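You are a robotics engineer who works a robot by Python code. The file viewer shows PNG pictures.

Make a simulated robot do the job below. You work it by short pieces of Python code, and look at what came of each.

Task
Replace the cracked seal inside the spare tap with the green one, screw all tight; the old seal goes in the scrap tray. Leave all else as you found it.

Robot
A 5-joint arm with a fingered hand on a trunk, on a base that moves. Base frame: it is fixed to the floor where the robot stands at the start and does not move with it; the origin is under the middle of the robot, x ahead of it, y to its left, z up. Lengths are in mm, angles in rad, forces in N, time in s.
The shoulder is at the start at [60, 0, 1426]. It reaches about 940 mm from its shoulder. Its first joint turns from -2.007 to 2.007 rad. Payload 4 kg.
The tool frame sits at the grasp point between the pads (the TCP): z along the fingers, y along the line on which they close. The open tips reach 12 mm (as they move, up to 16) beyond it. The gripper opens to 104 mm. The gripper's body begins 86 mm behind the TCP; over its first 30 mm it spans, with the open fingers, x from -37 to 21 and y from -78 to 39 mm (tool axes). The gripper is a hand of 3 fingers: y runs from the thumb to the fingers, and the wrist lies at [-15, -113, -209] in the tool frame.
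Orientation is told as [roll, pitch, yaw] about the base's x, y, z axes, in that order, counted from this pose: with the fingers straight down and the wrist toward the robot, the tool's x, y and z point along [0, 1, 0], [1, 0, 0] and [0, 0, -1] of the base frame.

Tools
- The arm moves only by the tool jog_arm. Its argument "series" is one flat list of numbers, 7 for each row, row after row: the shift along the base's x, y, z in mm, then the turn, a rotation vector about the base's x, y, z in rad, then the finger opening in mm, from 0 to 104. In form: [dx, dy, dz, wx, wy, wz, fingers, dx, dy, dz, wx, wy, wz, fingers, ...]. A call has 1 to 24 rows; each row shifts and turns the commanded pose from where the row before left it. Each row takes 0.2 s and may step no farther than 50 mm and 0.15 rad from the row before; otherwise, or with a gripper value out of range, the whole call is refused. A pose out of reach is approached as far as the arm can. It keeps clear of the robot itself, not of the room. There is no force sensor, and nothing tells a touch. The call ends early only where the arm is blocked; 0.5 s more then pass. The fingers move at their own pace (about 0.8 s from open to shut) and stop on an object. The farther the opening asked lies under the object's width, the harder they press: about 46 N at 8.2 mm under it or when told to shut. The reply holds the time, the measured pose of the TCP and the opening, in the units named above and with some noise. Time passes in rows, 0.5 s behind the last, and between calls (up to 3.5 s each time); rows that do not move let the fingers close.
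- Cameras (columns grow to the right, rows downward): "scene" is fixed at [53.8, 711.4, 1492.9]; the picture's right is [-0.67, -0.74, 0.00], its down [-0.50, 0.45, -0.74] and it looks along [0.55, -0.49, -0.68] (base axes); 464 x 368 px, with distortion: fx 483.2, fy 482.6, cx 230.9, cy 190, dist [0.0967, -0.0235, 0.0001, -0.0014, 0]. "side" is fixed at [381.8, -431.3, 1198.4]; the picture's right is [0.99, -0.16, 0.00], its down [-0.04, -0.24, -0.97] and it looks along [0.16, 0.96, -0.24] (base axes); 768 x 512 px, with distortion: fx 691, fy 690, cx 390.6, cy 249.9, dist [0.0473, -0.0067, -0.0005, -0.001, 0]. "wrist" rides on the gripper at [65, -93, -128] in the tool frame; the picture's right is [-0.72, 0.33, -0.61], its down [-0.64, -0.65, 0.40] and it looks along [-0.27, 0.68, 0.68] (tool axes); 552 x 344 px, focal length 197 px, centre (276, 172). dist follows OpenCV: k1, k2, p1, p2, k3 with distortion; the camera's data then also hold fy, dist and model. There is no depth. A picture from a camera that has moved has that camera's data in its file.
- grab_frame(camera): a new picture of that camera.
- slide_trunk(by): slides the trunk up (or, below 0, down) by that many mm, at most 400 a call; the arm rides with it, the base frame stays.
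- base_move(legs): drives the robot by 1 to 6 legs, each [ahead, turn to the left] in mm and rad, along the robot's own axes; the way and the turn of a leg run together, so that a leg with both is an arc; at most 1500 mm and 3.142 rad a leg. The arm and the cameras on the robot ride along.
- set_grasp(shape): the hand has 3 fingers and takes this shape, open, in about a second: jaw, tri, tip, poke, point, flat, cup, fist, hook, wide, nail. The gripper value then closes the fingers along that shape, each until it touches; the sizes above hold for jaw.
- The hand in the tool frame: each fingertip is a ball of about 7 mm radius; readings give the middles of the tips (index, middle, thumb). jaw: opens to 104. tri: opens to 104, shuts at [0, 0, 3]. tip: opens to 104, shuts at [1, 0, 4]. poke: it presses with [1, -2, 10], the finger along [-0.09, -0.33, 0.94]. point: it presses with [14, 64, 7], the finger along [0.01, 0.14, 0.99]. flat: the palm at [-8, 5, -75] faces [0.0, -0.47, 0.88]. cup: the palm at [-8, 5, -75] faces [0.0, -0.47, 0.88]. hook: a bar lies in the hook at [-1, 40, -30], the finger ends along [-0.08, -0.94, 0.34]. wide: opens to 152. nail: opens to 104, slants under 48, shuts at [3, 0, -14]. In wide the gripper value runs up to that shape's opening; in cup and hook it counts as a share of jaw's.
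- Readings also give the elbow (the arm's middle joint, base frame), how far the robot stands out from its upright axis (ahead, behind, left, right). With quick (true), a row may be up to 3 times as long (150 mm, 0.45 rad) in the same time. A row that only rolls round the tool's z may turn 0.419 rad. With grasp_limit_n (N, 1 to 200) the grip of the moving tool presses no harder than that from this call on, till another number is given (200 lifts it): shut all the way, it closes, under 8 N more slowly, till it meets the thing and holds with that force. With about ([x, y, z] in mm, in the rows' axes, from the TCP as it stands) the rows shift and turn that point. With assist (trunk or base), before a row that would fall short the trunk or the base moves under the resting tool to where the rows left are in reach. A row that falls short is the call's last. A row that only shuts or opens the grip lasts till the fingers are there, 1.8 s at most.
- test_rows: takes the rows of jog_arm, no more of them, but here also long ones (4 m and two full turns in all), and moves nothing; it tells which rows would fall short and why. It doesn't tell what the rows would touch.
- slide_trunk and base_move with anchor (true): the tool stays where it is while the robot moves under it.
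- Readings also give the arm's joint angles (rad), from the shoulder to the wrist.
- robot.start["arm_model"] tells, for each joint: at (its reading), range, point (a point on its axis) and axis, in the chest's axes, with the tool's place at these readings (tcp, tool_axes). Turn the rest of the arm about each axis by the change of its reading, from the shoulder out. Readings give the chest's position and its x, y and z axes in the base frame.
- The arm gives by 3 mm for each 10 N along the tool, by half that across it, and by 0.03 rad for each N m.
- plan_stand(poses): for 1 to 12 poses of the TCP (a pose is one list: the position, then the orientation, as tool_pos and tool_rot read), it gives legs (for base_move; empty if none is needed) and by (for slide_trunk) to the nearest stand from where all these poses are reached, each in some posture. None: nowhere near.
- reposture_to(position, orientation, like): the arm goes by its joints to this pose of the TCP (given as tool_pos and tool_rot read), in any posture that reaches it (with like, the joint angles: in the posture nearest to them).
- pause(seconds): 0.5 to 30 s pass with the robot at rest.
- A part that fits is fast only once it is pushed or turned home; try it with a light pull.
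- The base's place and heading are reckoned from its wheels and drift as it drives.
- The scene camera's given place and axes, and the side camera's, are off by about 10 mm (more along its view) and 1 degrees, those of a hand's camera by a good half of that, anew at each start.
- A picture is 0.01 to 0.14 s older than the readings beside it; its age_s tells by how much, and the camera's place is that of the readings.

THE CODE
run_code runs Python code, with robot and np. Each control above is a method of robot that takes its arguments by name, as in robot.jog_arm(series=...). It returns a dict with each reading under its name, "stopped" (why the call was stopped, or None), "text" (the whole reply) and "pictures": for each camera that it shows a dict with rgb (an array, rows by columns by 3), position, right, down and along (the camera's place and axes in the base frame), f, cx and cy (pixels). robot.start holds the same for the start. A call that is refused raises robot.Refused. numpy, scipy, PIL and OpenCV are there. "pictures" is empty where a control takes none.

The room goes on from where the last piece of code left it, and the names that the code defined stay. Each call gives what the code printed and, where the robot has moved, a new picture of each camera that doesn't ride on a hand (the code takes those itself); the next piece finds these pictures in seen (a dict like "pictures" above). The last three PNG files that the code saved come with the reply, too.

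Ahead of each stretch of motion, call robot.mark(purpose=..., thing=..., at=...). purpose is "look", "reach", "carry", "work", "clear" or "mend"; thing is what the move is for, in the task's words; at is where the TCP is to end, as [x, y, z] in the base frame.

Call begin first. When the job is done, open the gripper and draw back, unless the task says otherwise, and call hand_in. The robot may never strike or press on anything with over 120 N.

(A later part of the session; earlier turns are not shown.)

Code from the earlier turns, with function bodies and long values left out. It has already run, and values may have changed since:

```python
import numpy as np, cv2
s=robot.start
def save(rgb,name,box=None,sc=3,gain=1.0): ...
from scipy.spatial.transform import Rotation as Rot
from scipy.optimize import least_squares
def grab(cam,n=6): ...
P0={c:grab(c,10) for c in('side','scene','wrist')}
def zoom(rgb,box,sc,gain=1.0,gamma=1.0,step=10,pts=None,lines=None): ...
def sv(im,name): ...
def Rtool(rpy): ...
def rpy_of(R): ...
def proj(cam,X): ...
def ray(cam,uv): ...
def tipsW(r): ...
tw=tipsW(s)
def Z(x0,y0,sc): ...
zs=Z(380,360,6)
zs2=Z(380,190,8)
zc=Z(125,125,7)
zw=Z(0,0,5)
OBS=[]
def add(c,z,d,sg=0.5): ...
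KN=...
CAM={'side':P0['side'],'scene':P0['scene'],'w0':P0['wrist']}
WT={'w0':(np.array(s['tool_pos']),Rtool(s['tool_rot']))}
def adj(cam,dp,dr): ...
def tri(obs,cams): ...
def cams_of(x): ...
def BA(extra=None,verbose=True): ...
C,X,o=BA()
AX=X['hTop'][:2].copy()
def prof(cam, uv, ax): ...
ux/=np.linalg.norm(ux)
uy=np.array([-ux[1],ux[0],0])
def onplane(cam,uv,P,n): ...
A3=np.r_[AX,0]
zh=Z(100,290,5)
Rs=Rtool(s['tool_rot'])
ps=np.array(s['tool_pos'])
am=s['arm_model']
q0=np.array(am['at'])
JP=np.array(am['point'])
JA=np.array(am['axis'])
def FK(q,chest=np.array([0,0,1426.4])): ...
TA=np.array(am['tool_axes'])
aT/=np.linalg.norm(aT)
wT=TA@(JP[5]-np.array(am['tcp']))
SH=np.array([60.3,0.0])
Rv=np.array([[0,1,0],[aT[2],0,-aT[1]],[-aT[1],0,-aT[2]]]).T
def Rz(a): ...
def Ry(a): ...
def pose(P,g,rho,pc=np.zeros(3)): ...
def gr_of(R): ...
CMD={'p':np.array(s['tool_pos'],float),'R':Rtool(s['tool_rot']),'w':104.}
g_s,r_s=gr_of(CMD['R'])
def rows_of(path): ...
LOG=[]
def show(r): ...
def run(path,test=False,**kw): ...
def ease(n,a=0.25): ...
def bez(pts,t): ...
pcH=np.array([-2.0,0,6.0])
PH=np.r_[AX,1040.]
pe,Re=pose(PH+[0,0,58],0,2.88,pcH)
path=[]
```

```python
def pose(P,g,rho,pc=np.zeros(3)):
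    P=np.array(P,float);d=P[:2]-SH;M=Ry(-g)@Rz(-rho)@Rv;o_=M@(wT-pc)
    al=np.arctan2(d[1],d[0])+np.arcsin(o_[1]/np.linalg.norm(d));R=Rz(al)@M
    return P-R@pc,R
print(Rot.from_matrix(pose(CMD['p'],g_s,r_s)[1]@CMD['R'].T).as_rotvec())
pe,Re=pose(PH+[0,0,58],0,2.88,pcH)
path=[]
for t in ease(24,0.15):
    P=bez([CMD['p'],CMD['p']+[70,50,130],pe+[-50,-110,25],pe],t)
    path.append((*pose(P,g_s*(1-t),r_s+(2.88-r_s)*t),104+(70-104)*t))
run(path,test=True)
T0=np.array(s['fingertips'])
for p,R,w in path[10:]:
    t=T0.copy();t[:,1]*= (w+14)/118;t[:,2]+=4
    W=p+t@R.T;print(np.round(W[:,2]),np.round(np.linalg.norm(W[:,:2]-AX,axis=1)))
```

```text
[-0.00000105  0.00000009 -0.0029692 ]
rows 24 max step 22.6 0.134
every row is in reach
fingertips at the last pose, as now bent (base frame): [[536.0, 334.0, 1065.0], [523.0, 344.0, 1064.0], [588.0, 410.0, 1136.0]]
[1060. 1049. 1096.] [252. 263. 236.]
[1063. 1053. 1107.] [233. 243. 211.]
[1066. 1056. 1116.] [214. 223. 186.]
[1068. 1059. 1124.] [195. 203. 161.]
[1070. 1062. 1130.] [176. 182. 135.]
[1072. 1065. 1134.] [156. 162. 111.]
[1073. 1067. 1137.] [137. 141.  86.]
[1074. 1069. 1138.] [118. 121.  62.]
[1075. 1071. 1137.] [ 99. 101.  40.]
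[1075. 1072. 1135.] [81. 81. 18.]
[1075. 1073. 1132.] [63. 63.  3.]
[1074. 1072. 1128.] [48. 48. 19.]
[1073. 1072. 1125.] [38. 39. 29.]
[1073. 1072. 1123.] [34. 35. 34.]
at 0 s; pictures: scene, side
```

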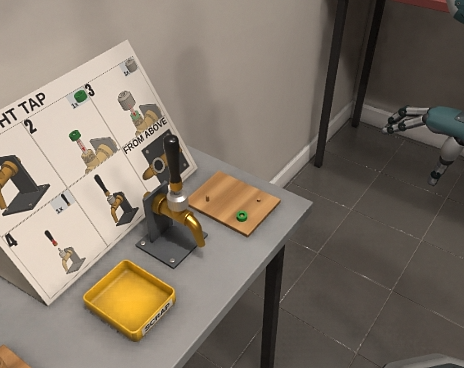

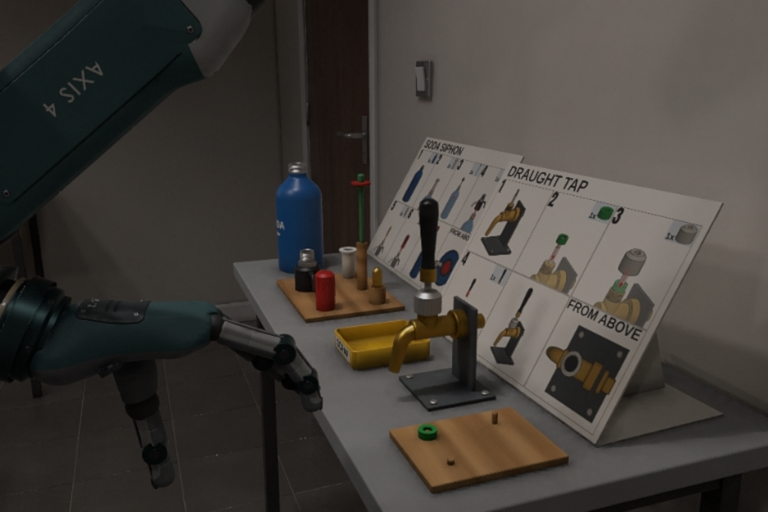

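```python
robot.mark(purpose='reach',thing='tap handle',at=[float(v) for v in pose(PH,0,2.88,pcH)[0]])
r=run(path)
SNAP={}
def snap(key,r,n=6):
    d={c:grab(c,n) for c in('side','scene','wrist')};d['r']=r;SNAP[key]=d
    return d
def camW(d):
    x=o.x;R=Rtool(d['r']['tool_rot']);return adj(d['wrist'],R@x[12:15],R@x[15:18])
def circ(P,rad,n=24):
    a=np.linspace(0,2*np.pi,n+1);return np.array(P)+rad*np.c_[np.cos(a),np.sin(a),0*a]
d=snap('pre1',r);tw=tipsW(r);print(tw)
sv(zoom(d['side']['rgb'],(350,60,510,260),6,1.8,0.7,pts=proj(C['side'],tw)),'a.png')
sv(zoom(d['scene']['rgb'],(110,40,240,200),7,1.1,0.8,pts=proj(C['scene'],tw)),'b.png')
cw=camW(d)
sv(zoom(d['wrist']['rgb'],(0,0,552,344),2,1.2,0.8,step=50,pts=proj(cw,np.r_[tw,[X[n] for n in X]])),'c.png')
```

```text
rows 24 max step 22.6 0.134
t 5.2 stop None pos [ 557.5  371.9 1101.2] dpos [-1.5 -0.3 -1.6] drot [ 0.0002 -0.0002 -0.0019] w 72.7
   tips [[5.9, 42.4, 4.2], [-10.4, 42.0, 4.2], [-0.5, -43.1, 3.0]] q [-0.649, 1.033, 0.0, 1.346, 0.0, 0.764, 2.878] chest [1.2, -0.8, 1426.6]
[[ 542.91913681  343.55131616 1072.32162482]
 [ 530.25043468  353.8127002  1072.56242371]
 [ 579.34766622  400.79479814 1124.75058643]]
at 5 s; pictures: scene, side, a.png, b.png, c.png
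```

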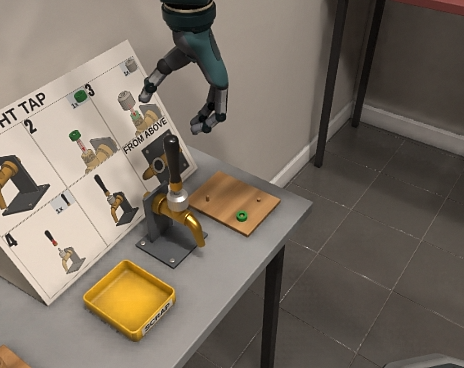

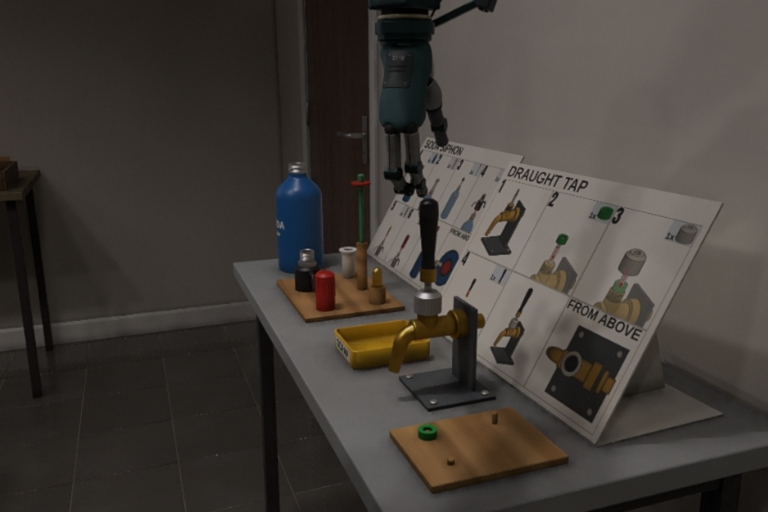

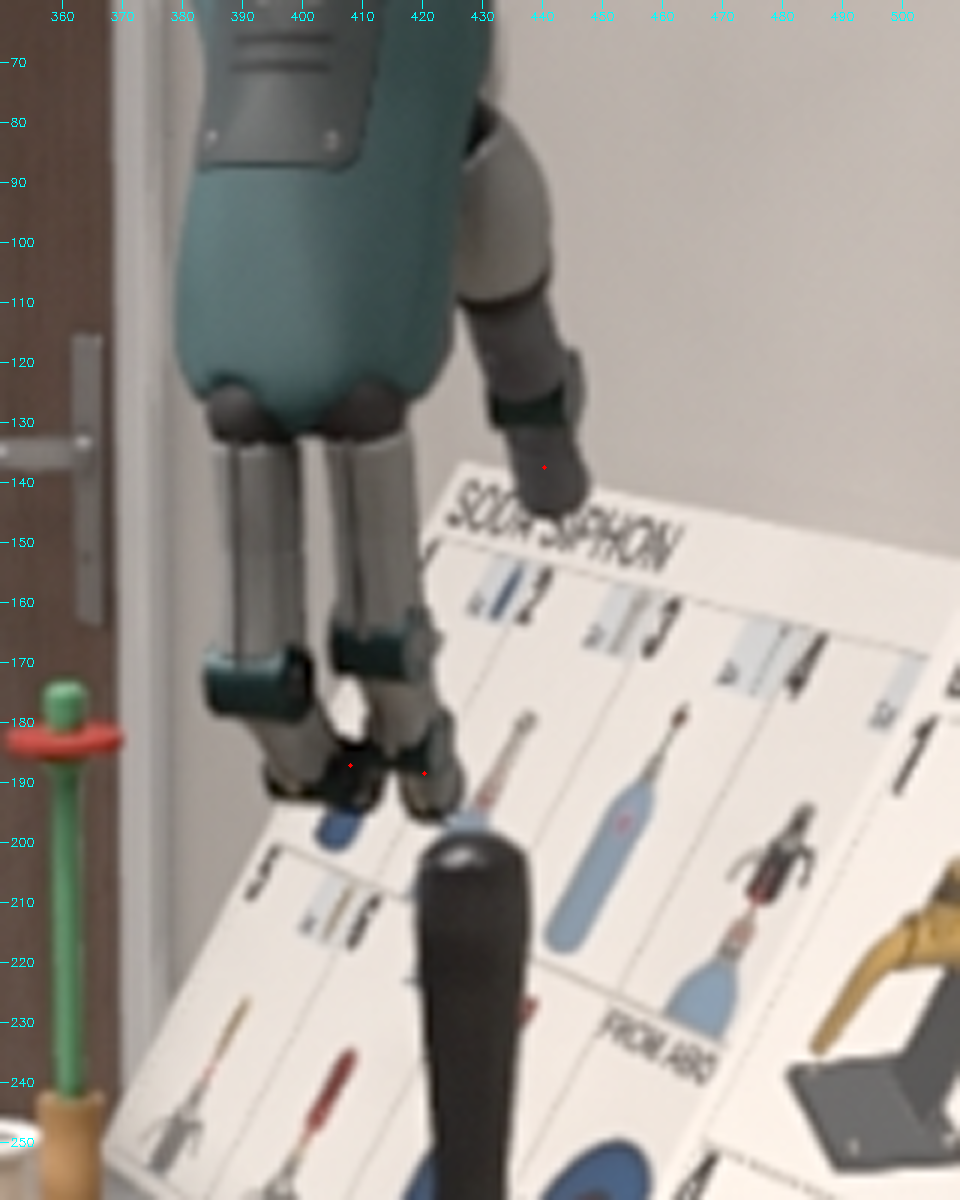

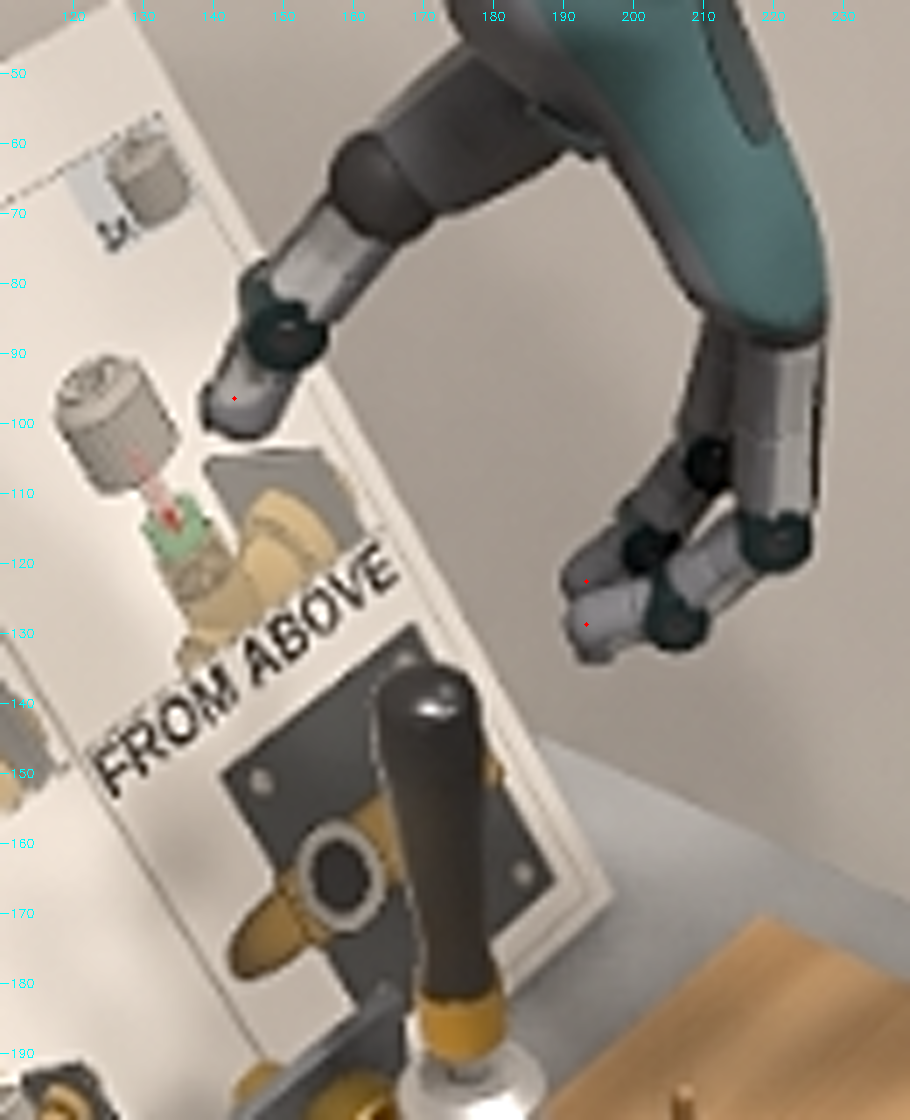

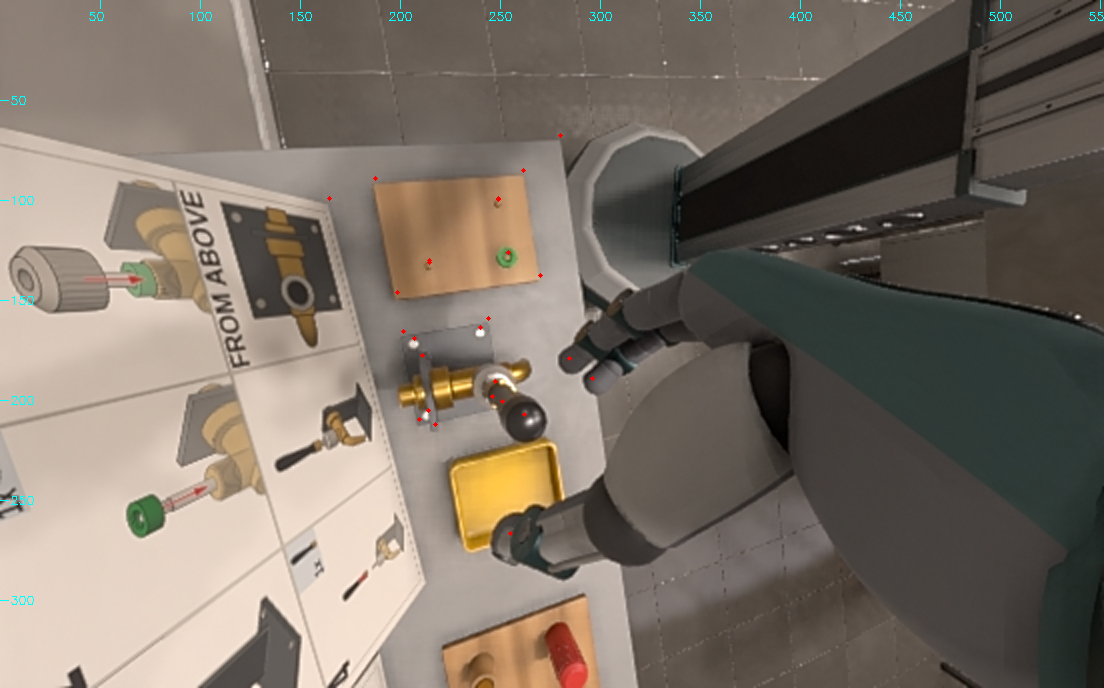

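```python
d['wrist']=grab('wrist',12)
sv(zoom(d['wrist']['rgb'],(160,62,310,160),8,1.2,0.9),'a.png')
sv(zoom(d['wrist']['rgb'],(185,150,310,290),8,1.3,0.8),'b.png')
print(d['wrist']['position'], np.array(r['tool_pos'])+Rtool(r['tool_rot'])@[65,-93,-128],Rtool(r['tool_rot']).T@(d['wrist']['position']-r['tool_pos']),Rs.T@(P0['wrist']['position']-ps))
```

```text
[ 606.7  329.3 1259.6] [ 607.08497579  329.77941155 1259.39350873] [  64.9905474   -92.63340777 -128.53497778] [  65.10114503  -91.81978447 -127.77131171]
at 5 s; pictures: a.png, b.png
```

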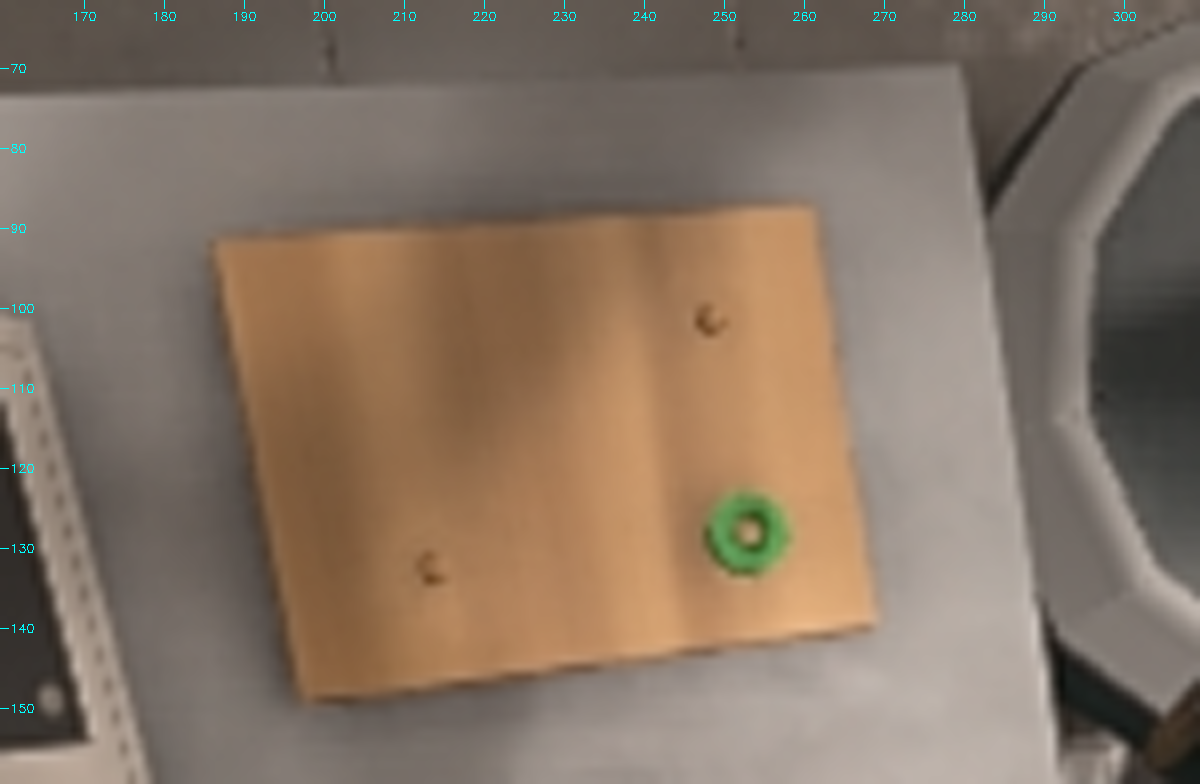

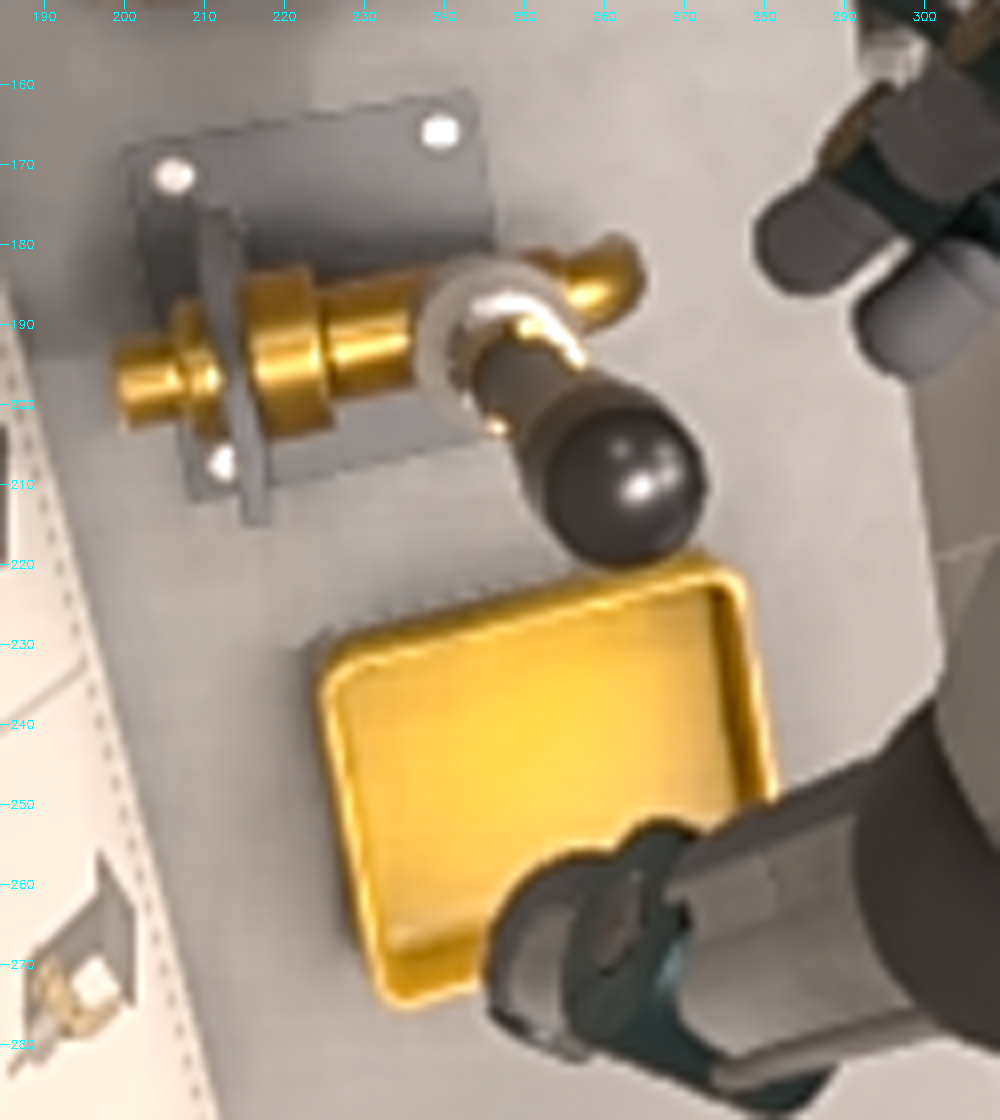

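```python
def addview(key,d): CAM[key]=d['wrist'];WT[key]=(np.array(d['r']['tool_pos']),Rtool(d['r']['tool_rot']))
addview('w1',d)
za=Z(160,62,8);zb=Z(185,150,8)
add('w1',za,dict(bBR=(215,241),bFR=(815,207),bFL=(877,625),bBL=(303,700),seal=(750,531),spT=(713,319),tpT=(435,568),tabFR=(961,65)),0.4)
add('w1',za,dict(signBR=(30,320)),1.0)
add('w1',zb,dict(sFR=(440,131),sBR=(174,175),pFR=(472,92),pBR=(122,152),pBL=(192,503),hW=(625,485),bonC=(492,337)),0.4)
add('side',zs2,dict(hW=(391,160),bonC=(384.5,848)),0.4)
add('scene',zc,dict(hW=(324,128),bonC=(368,503)),0.5)
zA=Z(350,60,6);zB=Z(110,40,7)
KN+=[('side',tw[2],zA(551,477),0.7),('side',tw[0],zA(432,785),0.8),('scene',tw[2],zB(243,405),0.6),('scene',tw[1],zB(598,622),0.6),
     ('w1',tw[0],zb(807,243),1.0),('w1',tw[1],zb(908,322),1.0)]
def ex(C,X): return list((X['hW']-X['bonC'])[:2]/.2)+list((X['hW']-X['hTop'])[:2]/.2)
C,X,o=BA(ex)
cc=C
for c,P,uv,sg in KN: print(c,np.round(proj(C[c],P)[0]-uv,1))
```

```text
rms 0.6622024686071284 [ 0.1569 -2.1844  5.8887 -0.0053  0.0007  0.0027 -2.7397 -0.6914  2.2272  0.0085 -0.006  -0.0036  3.5386  2.2332  1.4775 -0.0021  0.015  -0.0037]
bBL [650.1 305.7 807.6] [0.7 0.8 1.1]
bBR [674.  190.4 807.7] [0.8 0.6 1. ]
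bFL [494.2 274.1 807.5] [0.6 0.8 1.1]
bFR [518.7 157.9 807.5] [0.6 0.7 1. ]
bonC [560.  379.6 931. ] [0.6 0.8 1. ]
bonTop [559.9 379.6 939.3] [0.6 0.8 1.3]
hTop [ 559.9  379.6 1054.6] [0.6 0.8 1.2]
hW [ 559.9  379.6 1042.7] [0.6 0.8 1. ]
pBL [623.9 443.5 802.3] [0.9 1.1 1.2]
pBR [644.  347.4 802.3] [0.9 0.9 1.2]
pFL [531.4 424.  802.3] [0.7 1.  1.2]
pFR [551.4 327.1 802.3] [0.7 0.8 1.2]
sBL [614.5 432.2 806. ] [1.1 1.1 1.2]
sBR [631.3 353.2 806. ] [0.7 0.9 1.2]
sFL [544.  416.6 806. ] [0.8 1.  1.2]
sFR [560.3 338.2 806. ] [0.7 0.8 1.2]
seal [534.3 253.1 817. ] [0.6 0.8 1.1]
signBR [717.2 214.6 802.5] [1.3 1.1 1.5]
signTR [ 862.4  254.6 1064.6] [1.7 1.5 1. ]
spB [546.7 194.6 807.7] [0.6 0.6 1. ]
spT [546.6 194.6 813.1] [0.6 0.6 1.1]
tabFR [474.6 107.5 798.6] [1.  0.8 1.4]
tpB [617.9 270.7 807.7] [0.7 0.6 1. ]
tpT [617.9 270.7 821.4] [0.6 0.6 1.1]
upL [605.8 420.2 915.5] [1.3 1.8 1.2]
upR [618.1 361.9 915.5] [1.7 1.7 1.2]
side [0.1 0.1]
side [0.4 0.3]
scene [0.8 0.3]
scene [ 0.2 -0.9]
side [-0.1  0.4]
side [-0.5 -0.2]
scene [ 0.6 -0.3]
scene [-0.2  0.5]
w1 [0.5 0.2]
w1 [-0.7  0.6]
at 5 s; pictures: none, as the robot has not moved
```

```python
AX=X['hW'][:2].copy()
CMD['p']=CMD['p']+[-1.2,-0.3,-1.3]   # book-keeping: commanded pose as it is measured
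pcH=np.array([-1.6,1.45,3.4]);PH=np.r_[AX,1036.]
P1=CMD['p']+CMD['R']@pcH
path=[]
for t in ease(7,0.3):
    P=bez([P1,np.r_[AX,1085],PH],t);path.append((*pose(P,0,2.88,pcH),70-16*t))
path.append((*path[-1][:2],0))
r=run(path,grasp_limit_n=30)
def tcp_cam(d):
    w=d['wrist'];Rm=Rtool(d['r']['tool_rot']);return Rm.T@(w['position']-d['r']['tool_pos'])
def look(key,r,sb=(370,150,490,320),cb=(130,80,230,220),wb=(200,130,340,290),n=6):
    d=snap(key,r,n);tw=tipsW(r);print('tipsW',np.round(tw,1).tolist(),'cam',np.round(tcp_cam(d),1))
    a=zoom(d['side']['rgb'],sb,6,1.8,0.7,pts=proj(C['side'],tw));b=zoom(d['scene']['rgb'],cb,7,1.1,0.8,pts=proj(C['scene'],tw));c=zoom(d['wrist']['rgb'],wb,6,1.3,0.8,pts=proj(camW(d),tw))
    H=max(a.shape[0],b.shape[0]);pad=lambda im:np.pad(im,((0,H-im.shape[0]),(0,0),(0,0)))
    sv(np.hstack([pad(a),pad(b)]),'a.png');sv(c,'b.png');return d
d=look('grip1',r)
```

```text
rows 8 max step 13.7 0.001
t 8.7 stop None pos [ 562.   377.7 1040.6] dpos [ 1.4 -0.3  1. ] drot [-0.0048  0.0047 -0.0061] w 26.4
   tips [[6.1, 22.1, 3.7], [-12.3, 22.8, 4.5], [0.1, -16.2, 3.4]] q [-0.654, 1.192, 0.0, 1.227, 0.0, 0.728, 2.883] chest [1.3, -0.9, 1426.6]
tipsW [[557.3, 361.7, 1024.4], [542.7, 372.9, 1023.4], [571.3, 389.5, 1047.5]] cam [  64.5  -91.7 -127.8]
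at 9 s; pictures: scene, side, a.png, b.png
```

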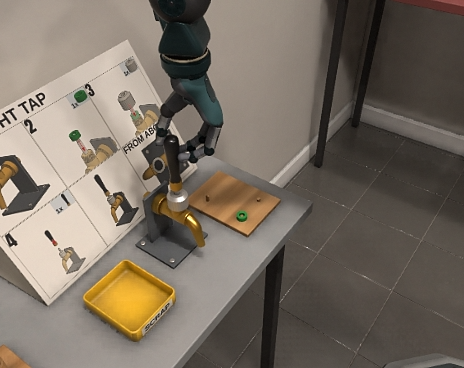

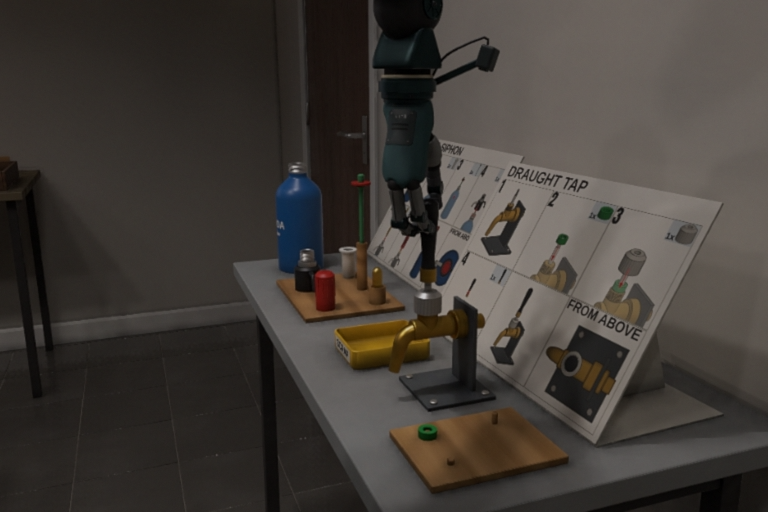

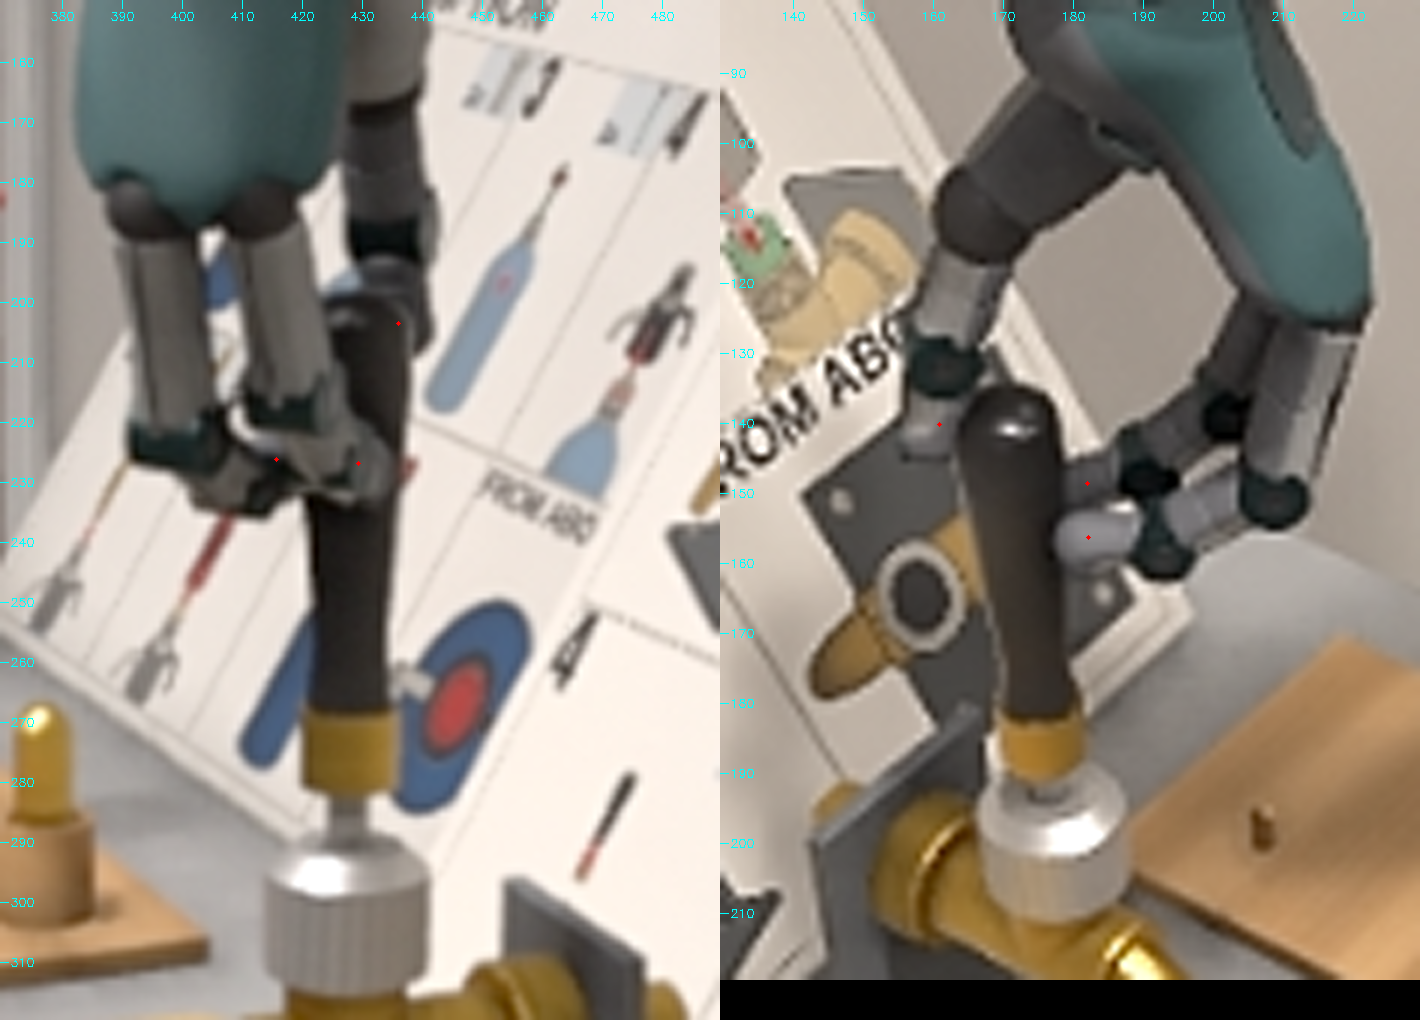

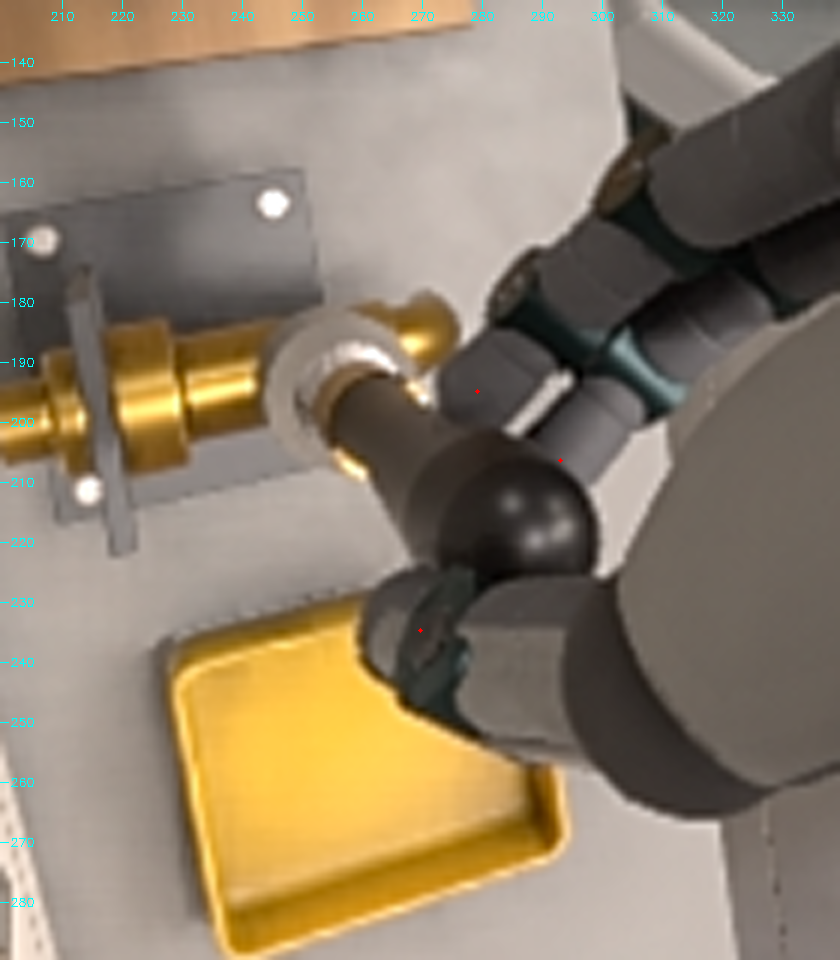

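```python
def shift(ref,img,box,mask=None):
    x0,y0,x1,y1=box
    from scipy.ndimage import map_coordinates,gaussian_filter
    A=gaussian_filter(ref,(0.6,0.6,0));B=gaussian_filter(img,(0.6,0.6,0))
    yy,xx=np.mgrid[y0:y1,x0:x1]
    def f(v):
        S=np.stack([map_coordinates(B[...,c],[yy+v[1],xx+v[0]],order=3) for c in range(3)],-1)
        return (S*v[2]-A[y0:y1,x0:x1]).ravel()
    best=min((least_squares(f,[0,dy,1.]) for dy in(0,-2,-4,-7)),key=lambda q:q.cost)
    return np.round(best.x,2),round(float(np.sqrt(np.mean(best.fun**2))),1)
FER=(423,262,433,286)
print('ferrule shift at grip',shift(P0['side']['rgb'],d['side']['rgb'],FER))
robot.mark(purpose='work',thing='tap handle (unscrew)',at=[float(v) for v in pose(PH+[0,0,1],0,-0.2,pcH)[0]])
path=[(*pose(PH+[0,0,1.0*t],0,2.88-3.08*t,pcH),0) for t in ease(24,0.13)]
r=run(path)
d=look('turn1',r)
print('ferrule shift',shift(P0['side']['rgb'],d['side']['rgb'],FER))
```

```text
ferrule shift at grip (array([0.04, 0.01, 1.03]), 1.0)
rows 24 max step 0.3 0.149
t 13.9 stop None pos [ 556.9  384.1 1040.6] dpos [-2.4  2.7  0. ] drot [ 0.0112 -0.0155 -0.0002] w 21.5
   tips [[6.8, 13.9, 2.5], [-11.5, 20.0, 3.2], [0.9, -18.9, 2.9]] q [-0.642, 1.449, 0.0, 0.675, 0.0, 1.0, -0.199] chest [-3.6, 0.6, 1426.9]
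tipsW [[558.4, 395.9, 1030.4], [575.1, 387.0, 1026.3], [544.9, 372.1, 1049.3]] cam [  64.   -92.4 -128.1]
ferrule shift (array([ 0.08, -0.55,  1.04]), 1.4)
at 14 s; pictures: scene, side, a.png, b.png
```

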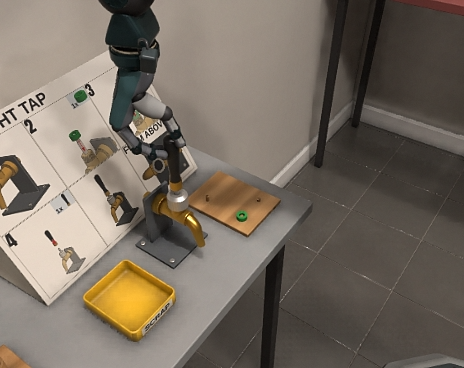

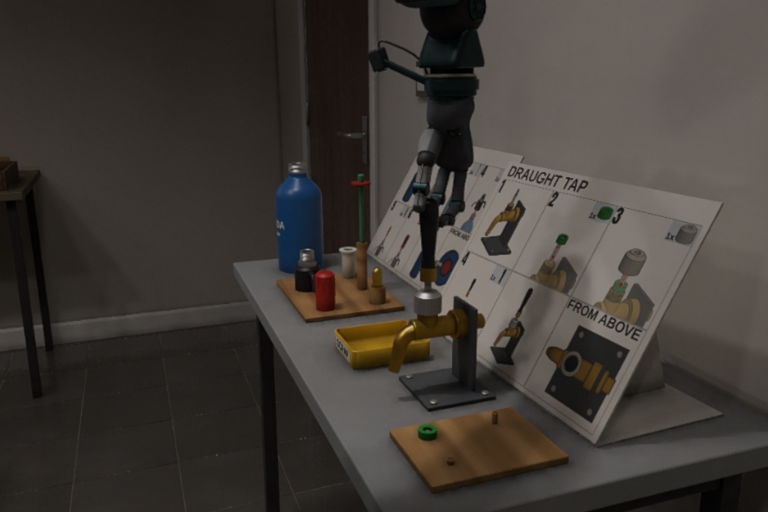

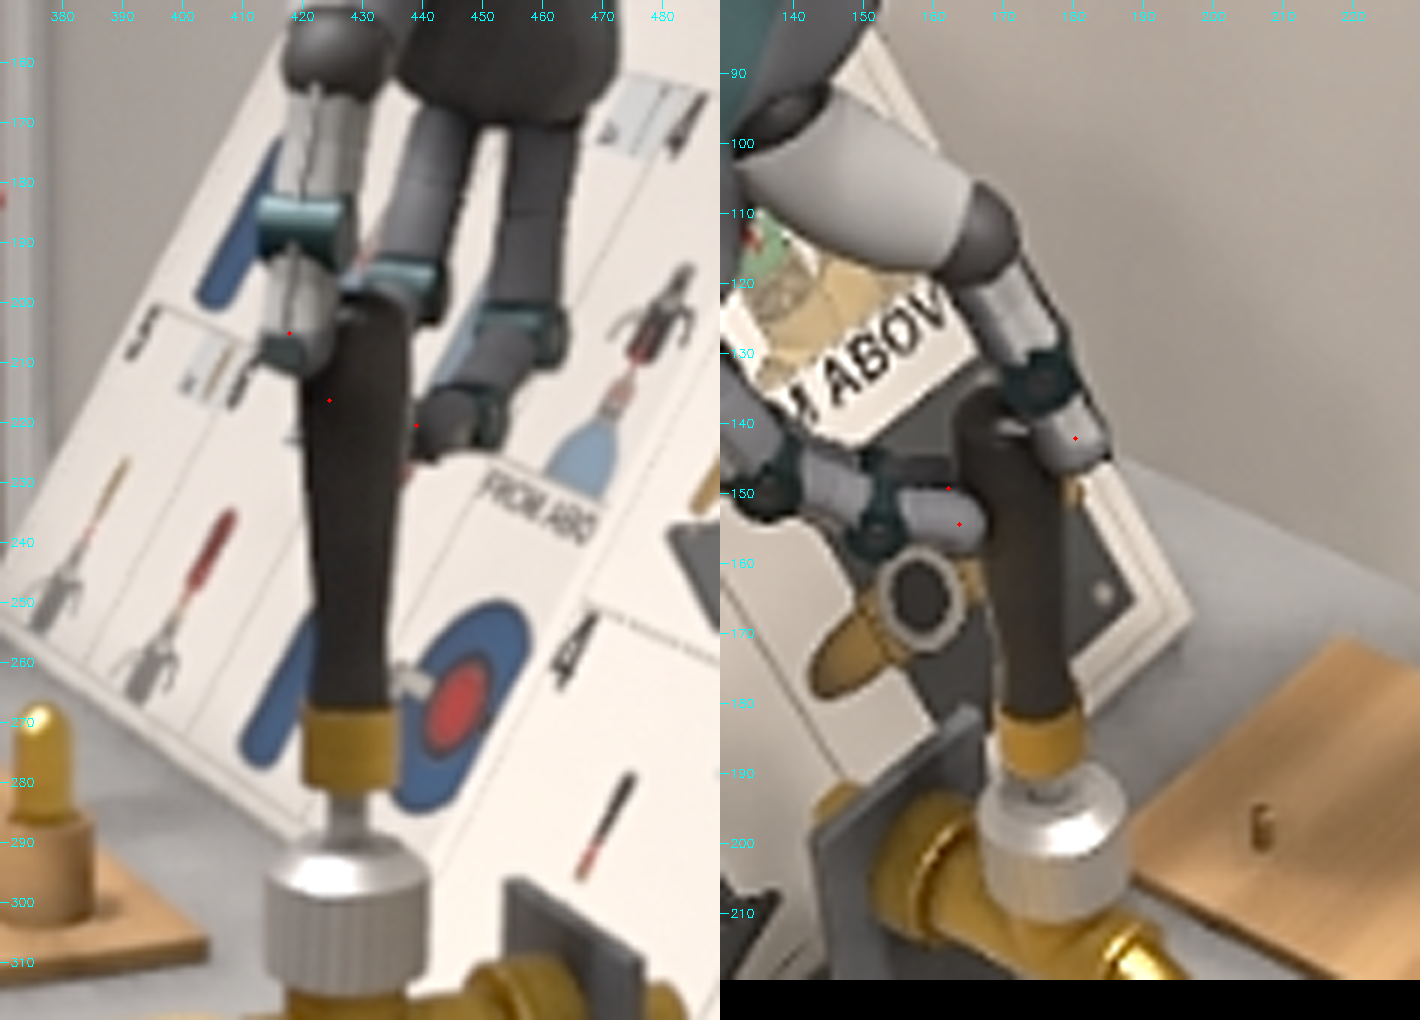

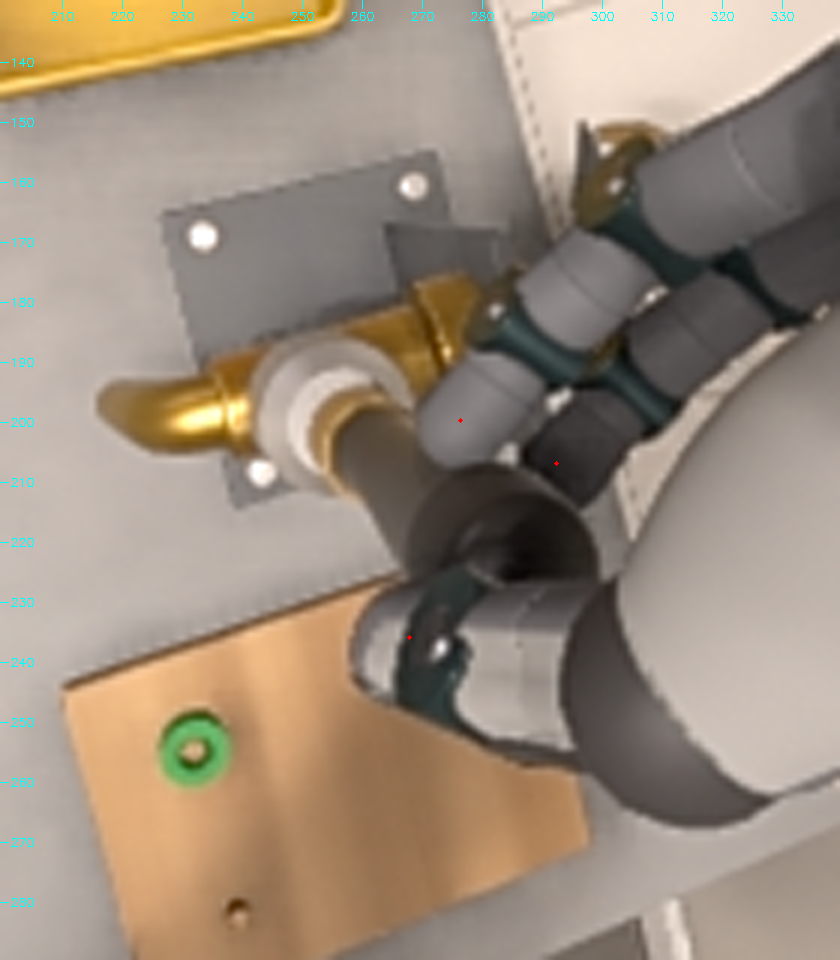

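```python
for rr,_ in LOG: print(rr['text'],'\n')
for k in SNAP:
    dd=SNAP[k];rr=dd['r'];Rm=Rtool(rr['tool_rot']);w=dd['wrist']
    print(k,'FK',np.round(FK(rr['joint angles'],np.array(rr['chest position']))[0],1),rr['tool_pos'],np.round(Rm.T@np.c_[w['right'],w['down'],w['along']],4).T.tolist())
pts=np.array([X[n] for n in X])
sv(zoom(d['wrist']['rgb'],(170,120,340,320),6,1.2,0.8,pts=proj(camW(d),pts)),'a.png')
```

```text
clock: 5.2
tool_pos: [557.5, 371.9, 1101.2]
tool_rot: [0.0, 0.646, -2.232]
width: 72.7
shape: jaw
fingertips: [[5.9, 42.4, 4.2], [-10.4, 42.0, 4.2], [-0.5, -43.1, 3.0]]
joint angles: [-0.649, 1.033, 0.0, 1.346, 0.0, 0.764, 2.878]
elbow: [305.9, 185.9, 1569.9]
joints allow a turn about the tool's z of: [0.0, 0.0]
trunk travel left (down, up): [-939.0, 51.0]
robot x, y, heading: [-0.0, 0.7, 0.001]
stands out: [628.0, 286.0, 413.0, 326.0]
chest position: [1.2, -0.8, 1426.6]
chest axes: [[1.0, 0.0, -0.0001], [0.0, 1.0, -0.0003], [0.0001, 0.0003, 1.0]] 

clock: 8.7
tool_pos: [562.0, 377.7, 1040.6]
tool_rot: [-0.001, 0.639, -2.231]
width: 26.4
shape: jaw
fingertips: [[6.1, 22.1, 3.7], [-12.3, 22.8, 4.5], [0.1, -16.2, 3.4]]
joint angles: [-0.654, 1.192, 0.0, 1.227, 0.0, 0.728, 2.883]
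elbow: [319.4, 200.7, 1515.3]
joints allow a turn about the tool's z of: [0.0, 0.0]
trunk travel left (down, up): [-939.0, 51.0]
robot x, y, heading: [-0.0, 0.7, 0.001]
stands out: [633.0, 286.0, 418.0, 326.0]
chest position: [1.3, -0.9, 1426.6]
chest axes: [[1.0, 0.0, -0.0002], [0.0, 1.0, -0.0003], [0.0002, 0.0003, 1.0]] 

clock: 13.9
tool_pos: [556.9, 384.1, 1040.6]
tool_rot: [-0.005, 0.627, 0.837]
width: 21.5
shape: jaw
fingertips: [[6.8, 13.9, 2.5], [-11.5, 20.0, 3.2], [0.9, -18.9, 2.9]]
joint angles: [-0.642, 1.449, 0.0, 0.675, 0.0, 1.0, -0.199]
elbow: [333.1, 204.3, 1429.7]
joints allow a turn about the tool's z of: [0.0, 0.0]
trunk travel left (down, up): [-939.0, 51.0]
robot x, y, heading: [-0.0, 0.7, 0.001]
stands out: [646.0, 286.0, 458.0, 326.0]
chest position: [-3.6, 0.6, 1426.9]
chest axes: [[1.0, 0.0, 0.0017], [0.0, 1.0, -0.0001], [-0.0017, 0.0001, 1.0]] 

pre1 FK [ 558.8  369.7 1102.3] [557.5, 371.9, 1101.2] [[-0.719, 0.3268, -0.6134], [-0.6411, -0.6528, 0.4036], [-0.2685, 0.6835, 0.6788]]
grip1 FK [ 563.5  376.9 1040.5] [562.0, 377.7, 1040.6] [[-0.7182, 0.3259, -0.6149], [-0.6412, -0.6529, 0.403], [-0.2702, 0.6837, 0.6778]]
turn1 FK [ 555.8  383.6 1040.5] [556.9, 384.1, 1040.6] [[-0.7182, 0.3269, -0.6143], [-0.6414, -0.653, 0.4025], [-0.2697, 0.6831, 0.6787]]
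at 14 s; pictures: a.png
```

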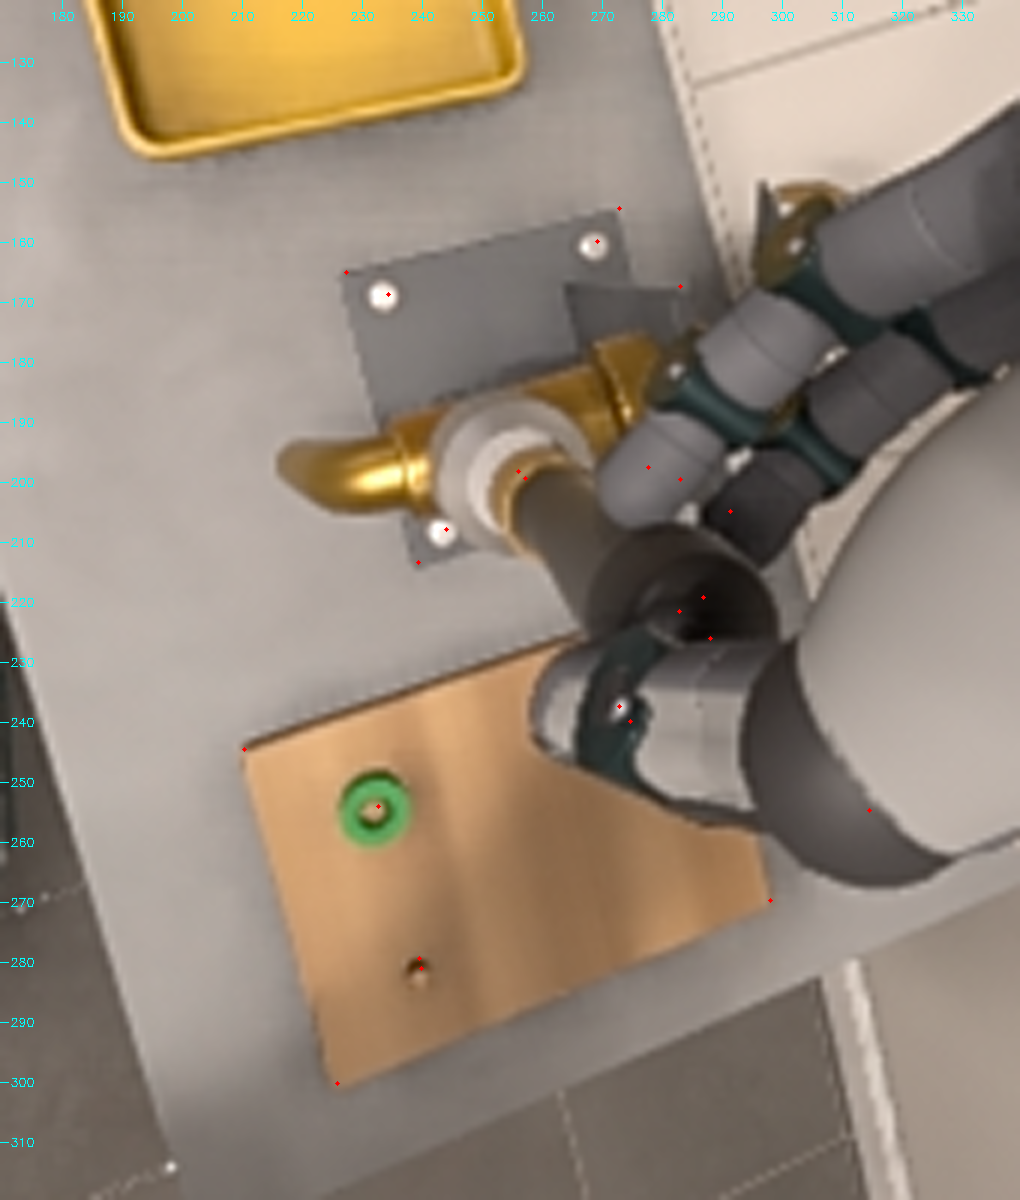

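```python
r=robot.pause(seconds=0.5);show(r);print(r['chest axes'])
```

```text
t 14.4 stop None pos [ 556.9  384.1 1040.6] dpos [-2.4  2.7  0. ] drot [ 0.0133 -0.0162  0.0002] w 21.8
   tips [[6.8, 13.9, 2.5], [-11.5, 20.0, 3.2], [0.9, -18.9, 2.9]] q [-0.642, 1.449, 0.0, 0.675, 0.0, 1.0, -0.201] chest [-3.7, 0.5, 1426.9]
[[1.0, 0.0001, 0.0017], [-0.0001, 1.0, -0.0001], [-0.0017, 0.0001, 1.0]]
at 14 s; pictures: scene, side
```

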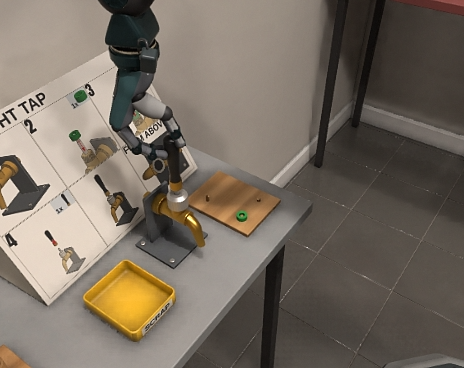

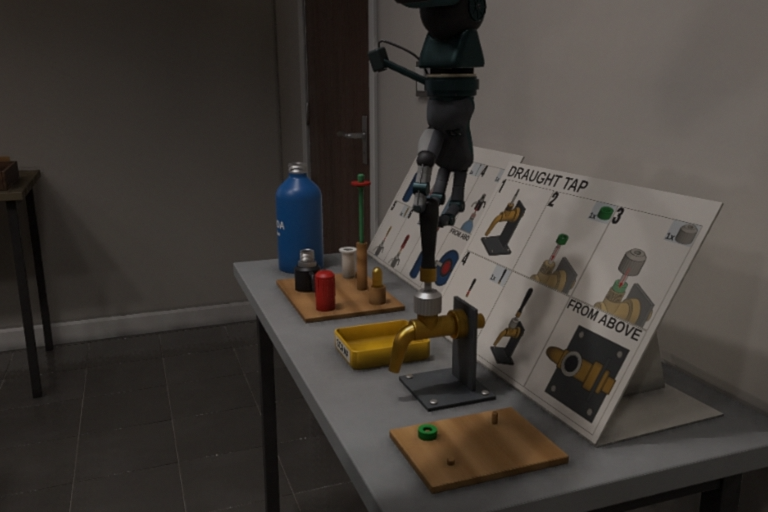

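```python
pcH2=np.array([-2.6,1.0,3.7])
robot.mark(purpose='work',thing='tap handle (unscrew)',at=[float(v) for v in pose(PH+[0,0,3],0,-2.9,pcH2)[0]])
path=[(*pose(PH+[0,0,1.0+2.0*t],0,-0.2-2.7*t,pcH+(pcH2-pcH)*min(1,3*t)),0) for t in ease(22,0.14)]
r=run(path,grasp_limit_n=16)
d=look('turn2',r)
print('ferrule shift',shift(P0['side']['rgb'],d['side']['rgb'],FER))
```

```text
rows 22 max step 0.4 0.145
t 19.0 stop None pos [ 561.5  374.4 1042.7] dpos [ 1.8 -2.3  0.1] drot [-0.0109  0.0156 -0.0053] w 24.6
   tips [[5.9, 17.6, 2.3], [-9.9, 23.4, 3.1], [2.3, -15.9, 1.9]] q [-0.679, 1.204, 0.0, 1.189, 0.0, 0.768, -2.899] chest [0.3, -1.1, 1426.1]
tipsW [[552.3, 363.6, 1030.5], [541.8, 376.1, 1026.4], [575.1, 378.2, 1050.5]] cam [  66.8  -92.2 -128.9]
ferrule shift (array([ 0.02, -0.82,  1.05]), 1.5)
at 19 s; pictures: scene, side, a.png, b.png
```

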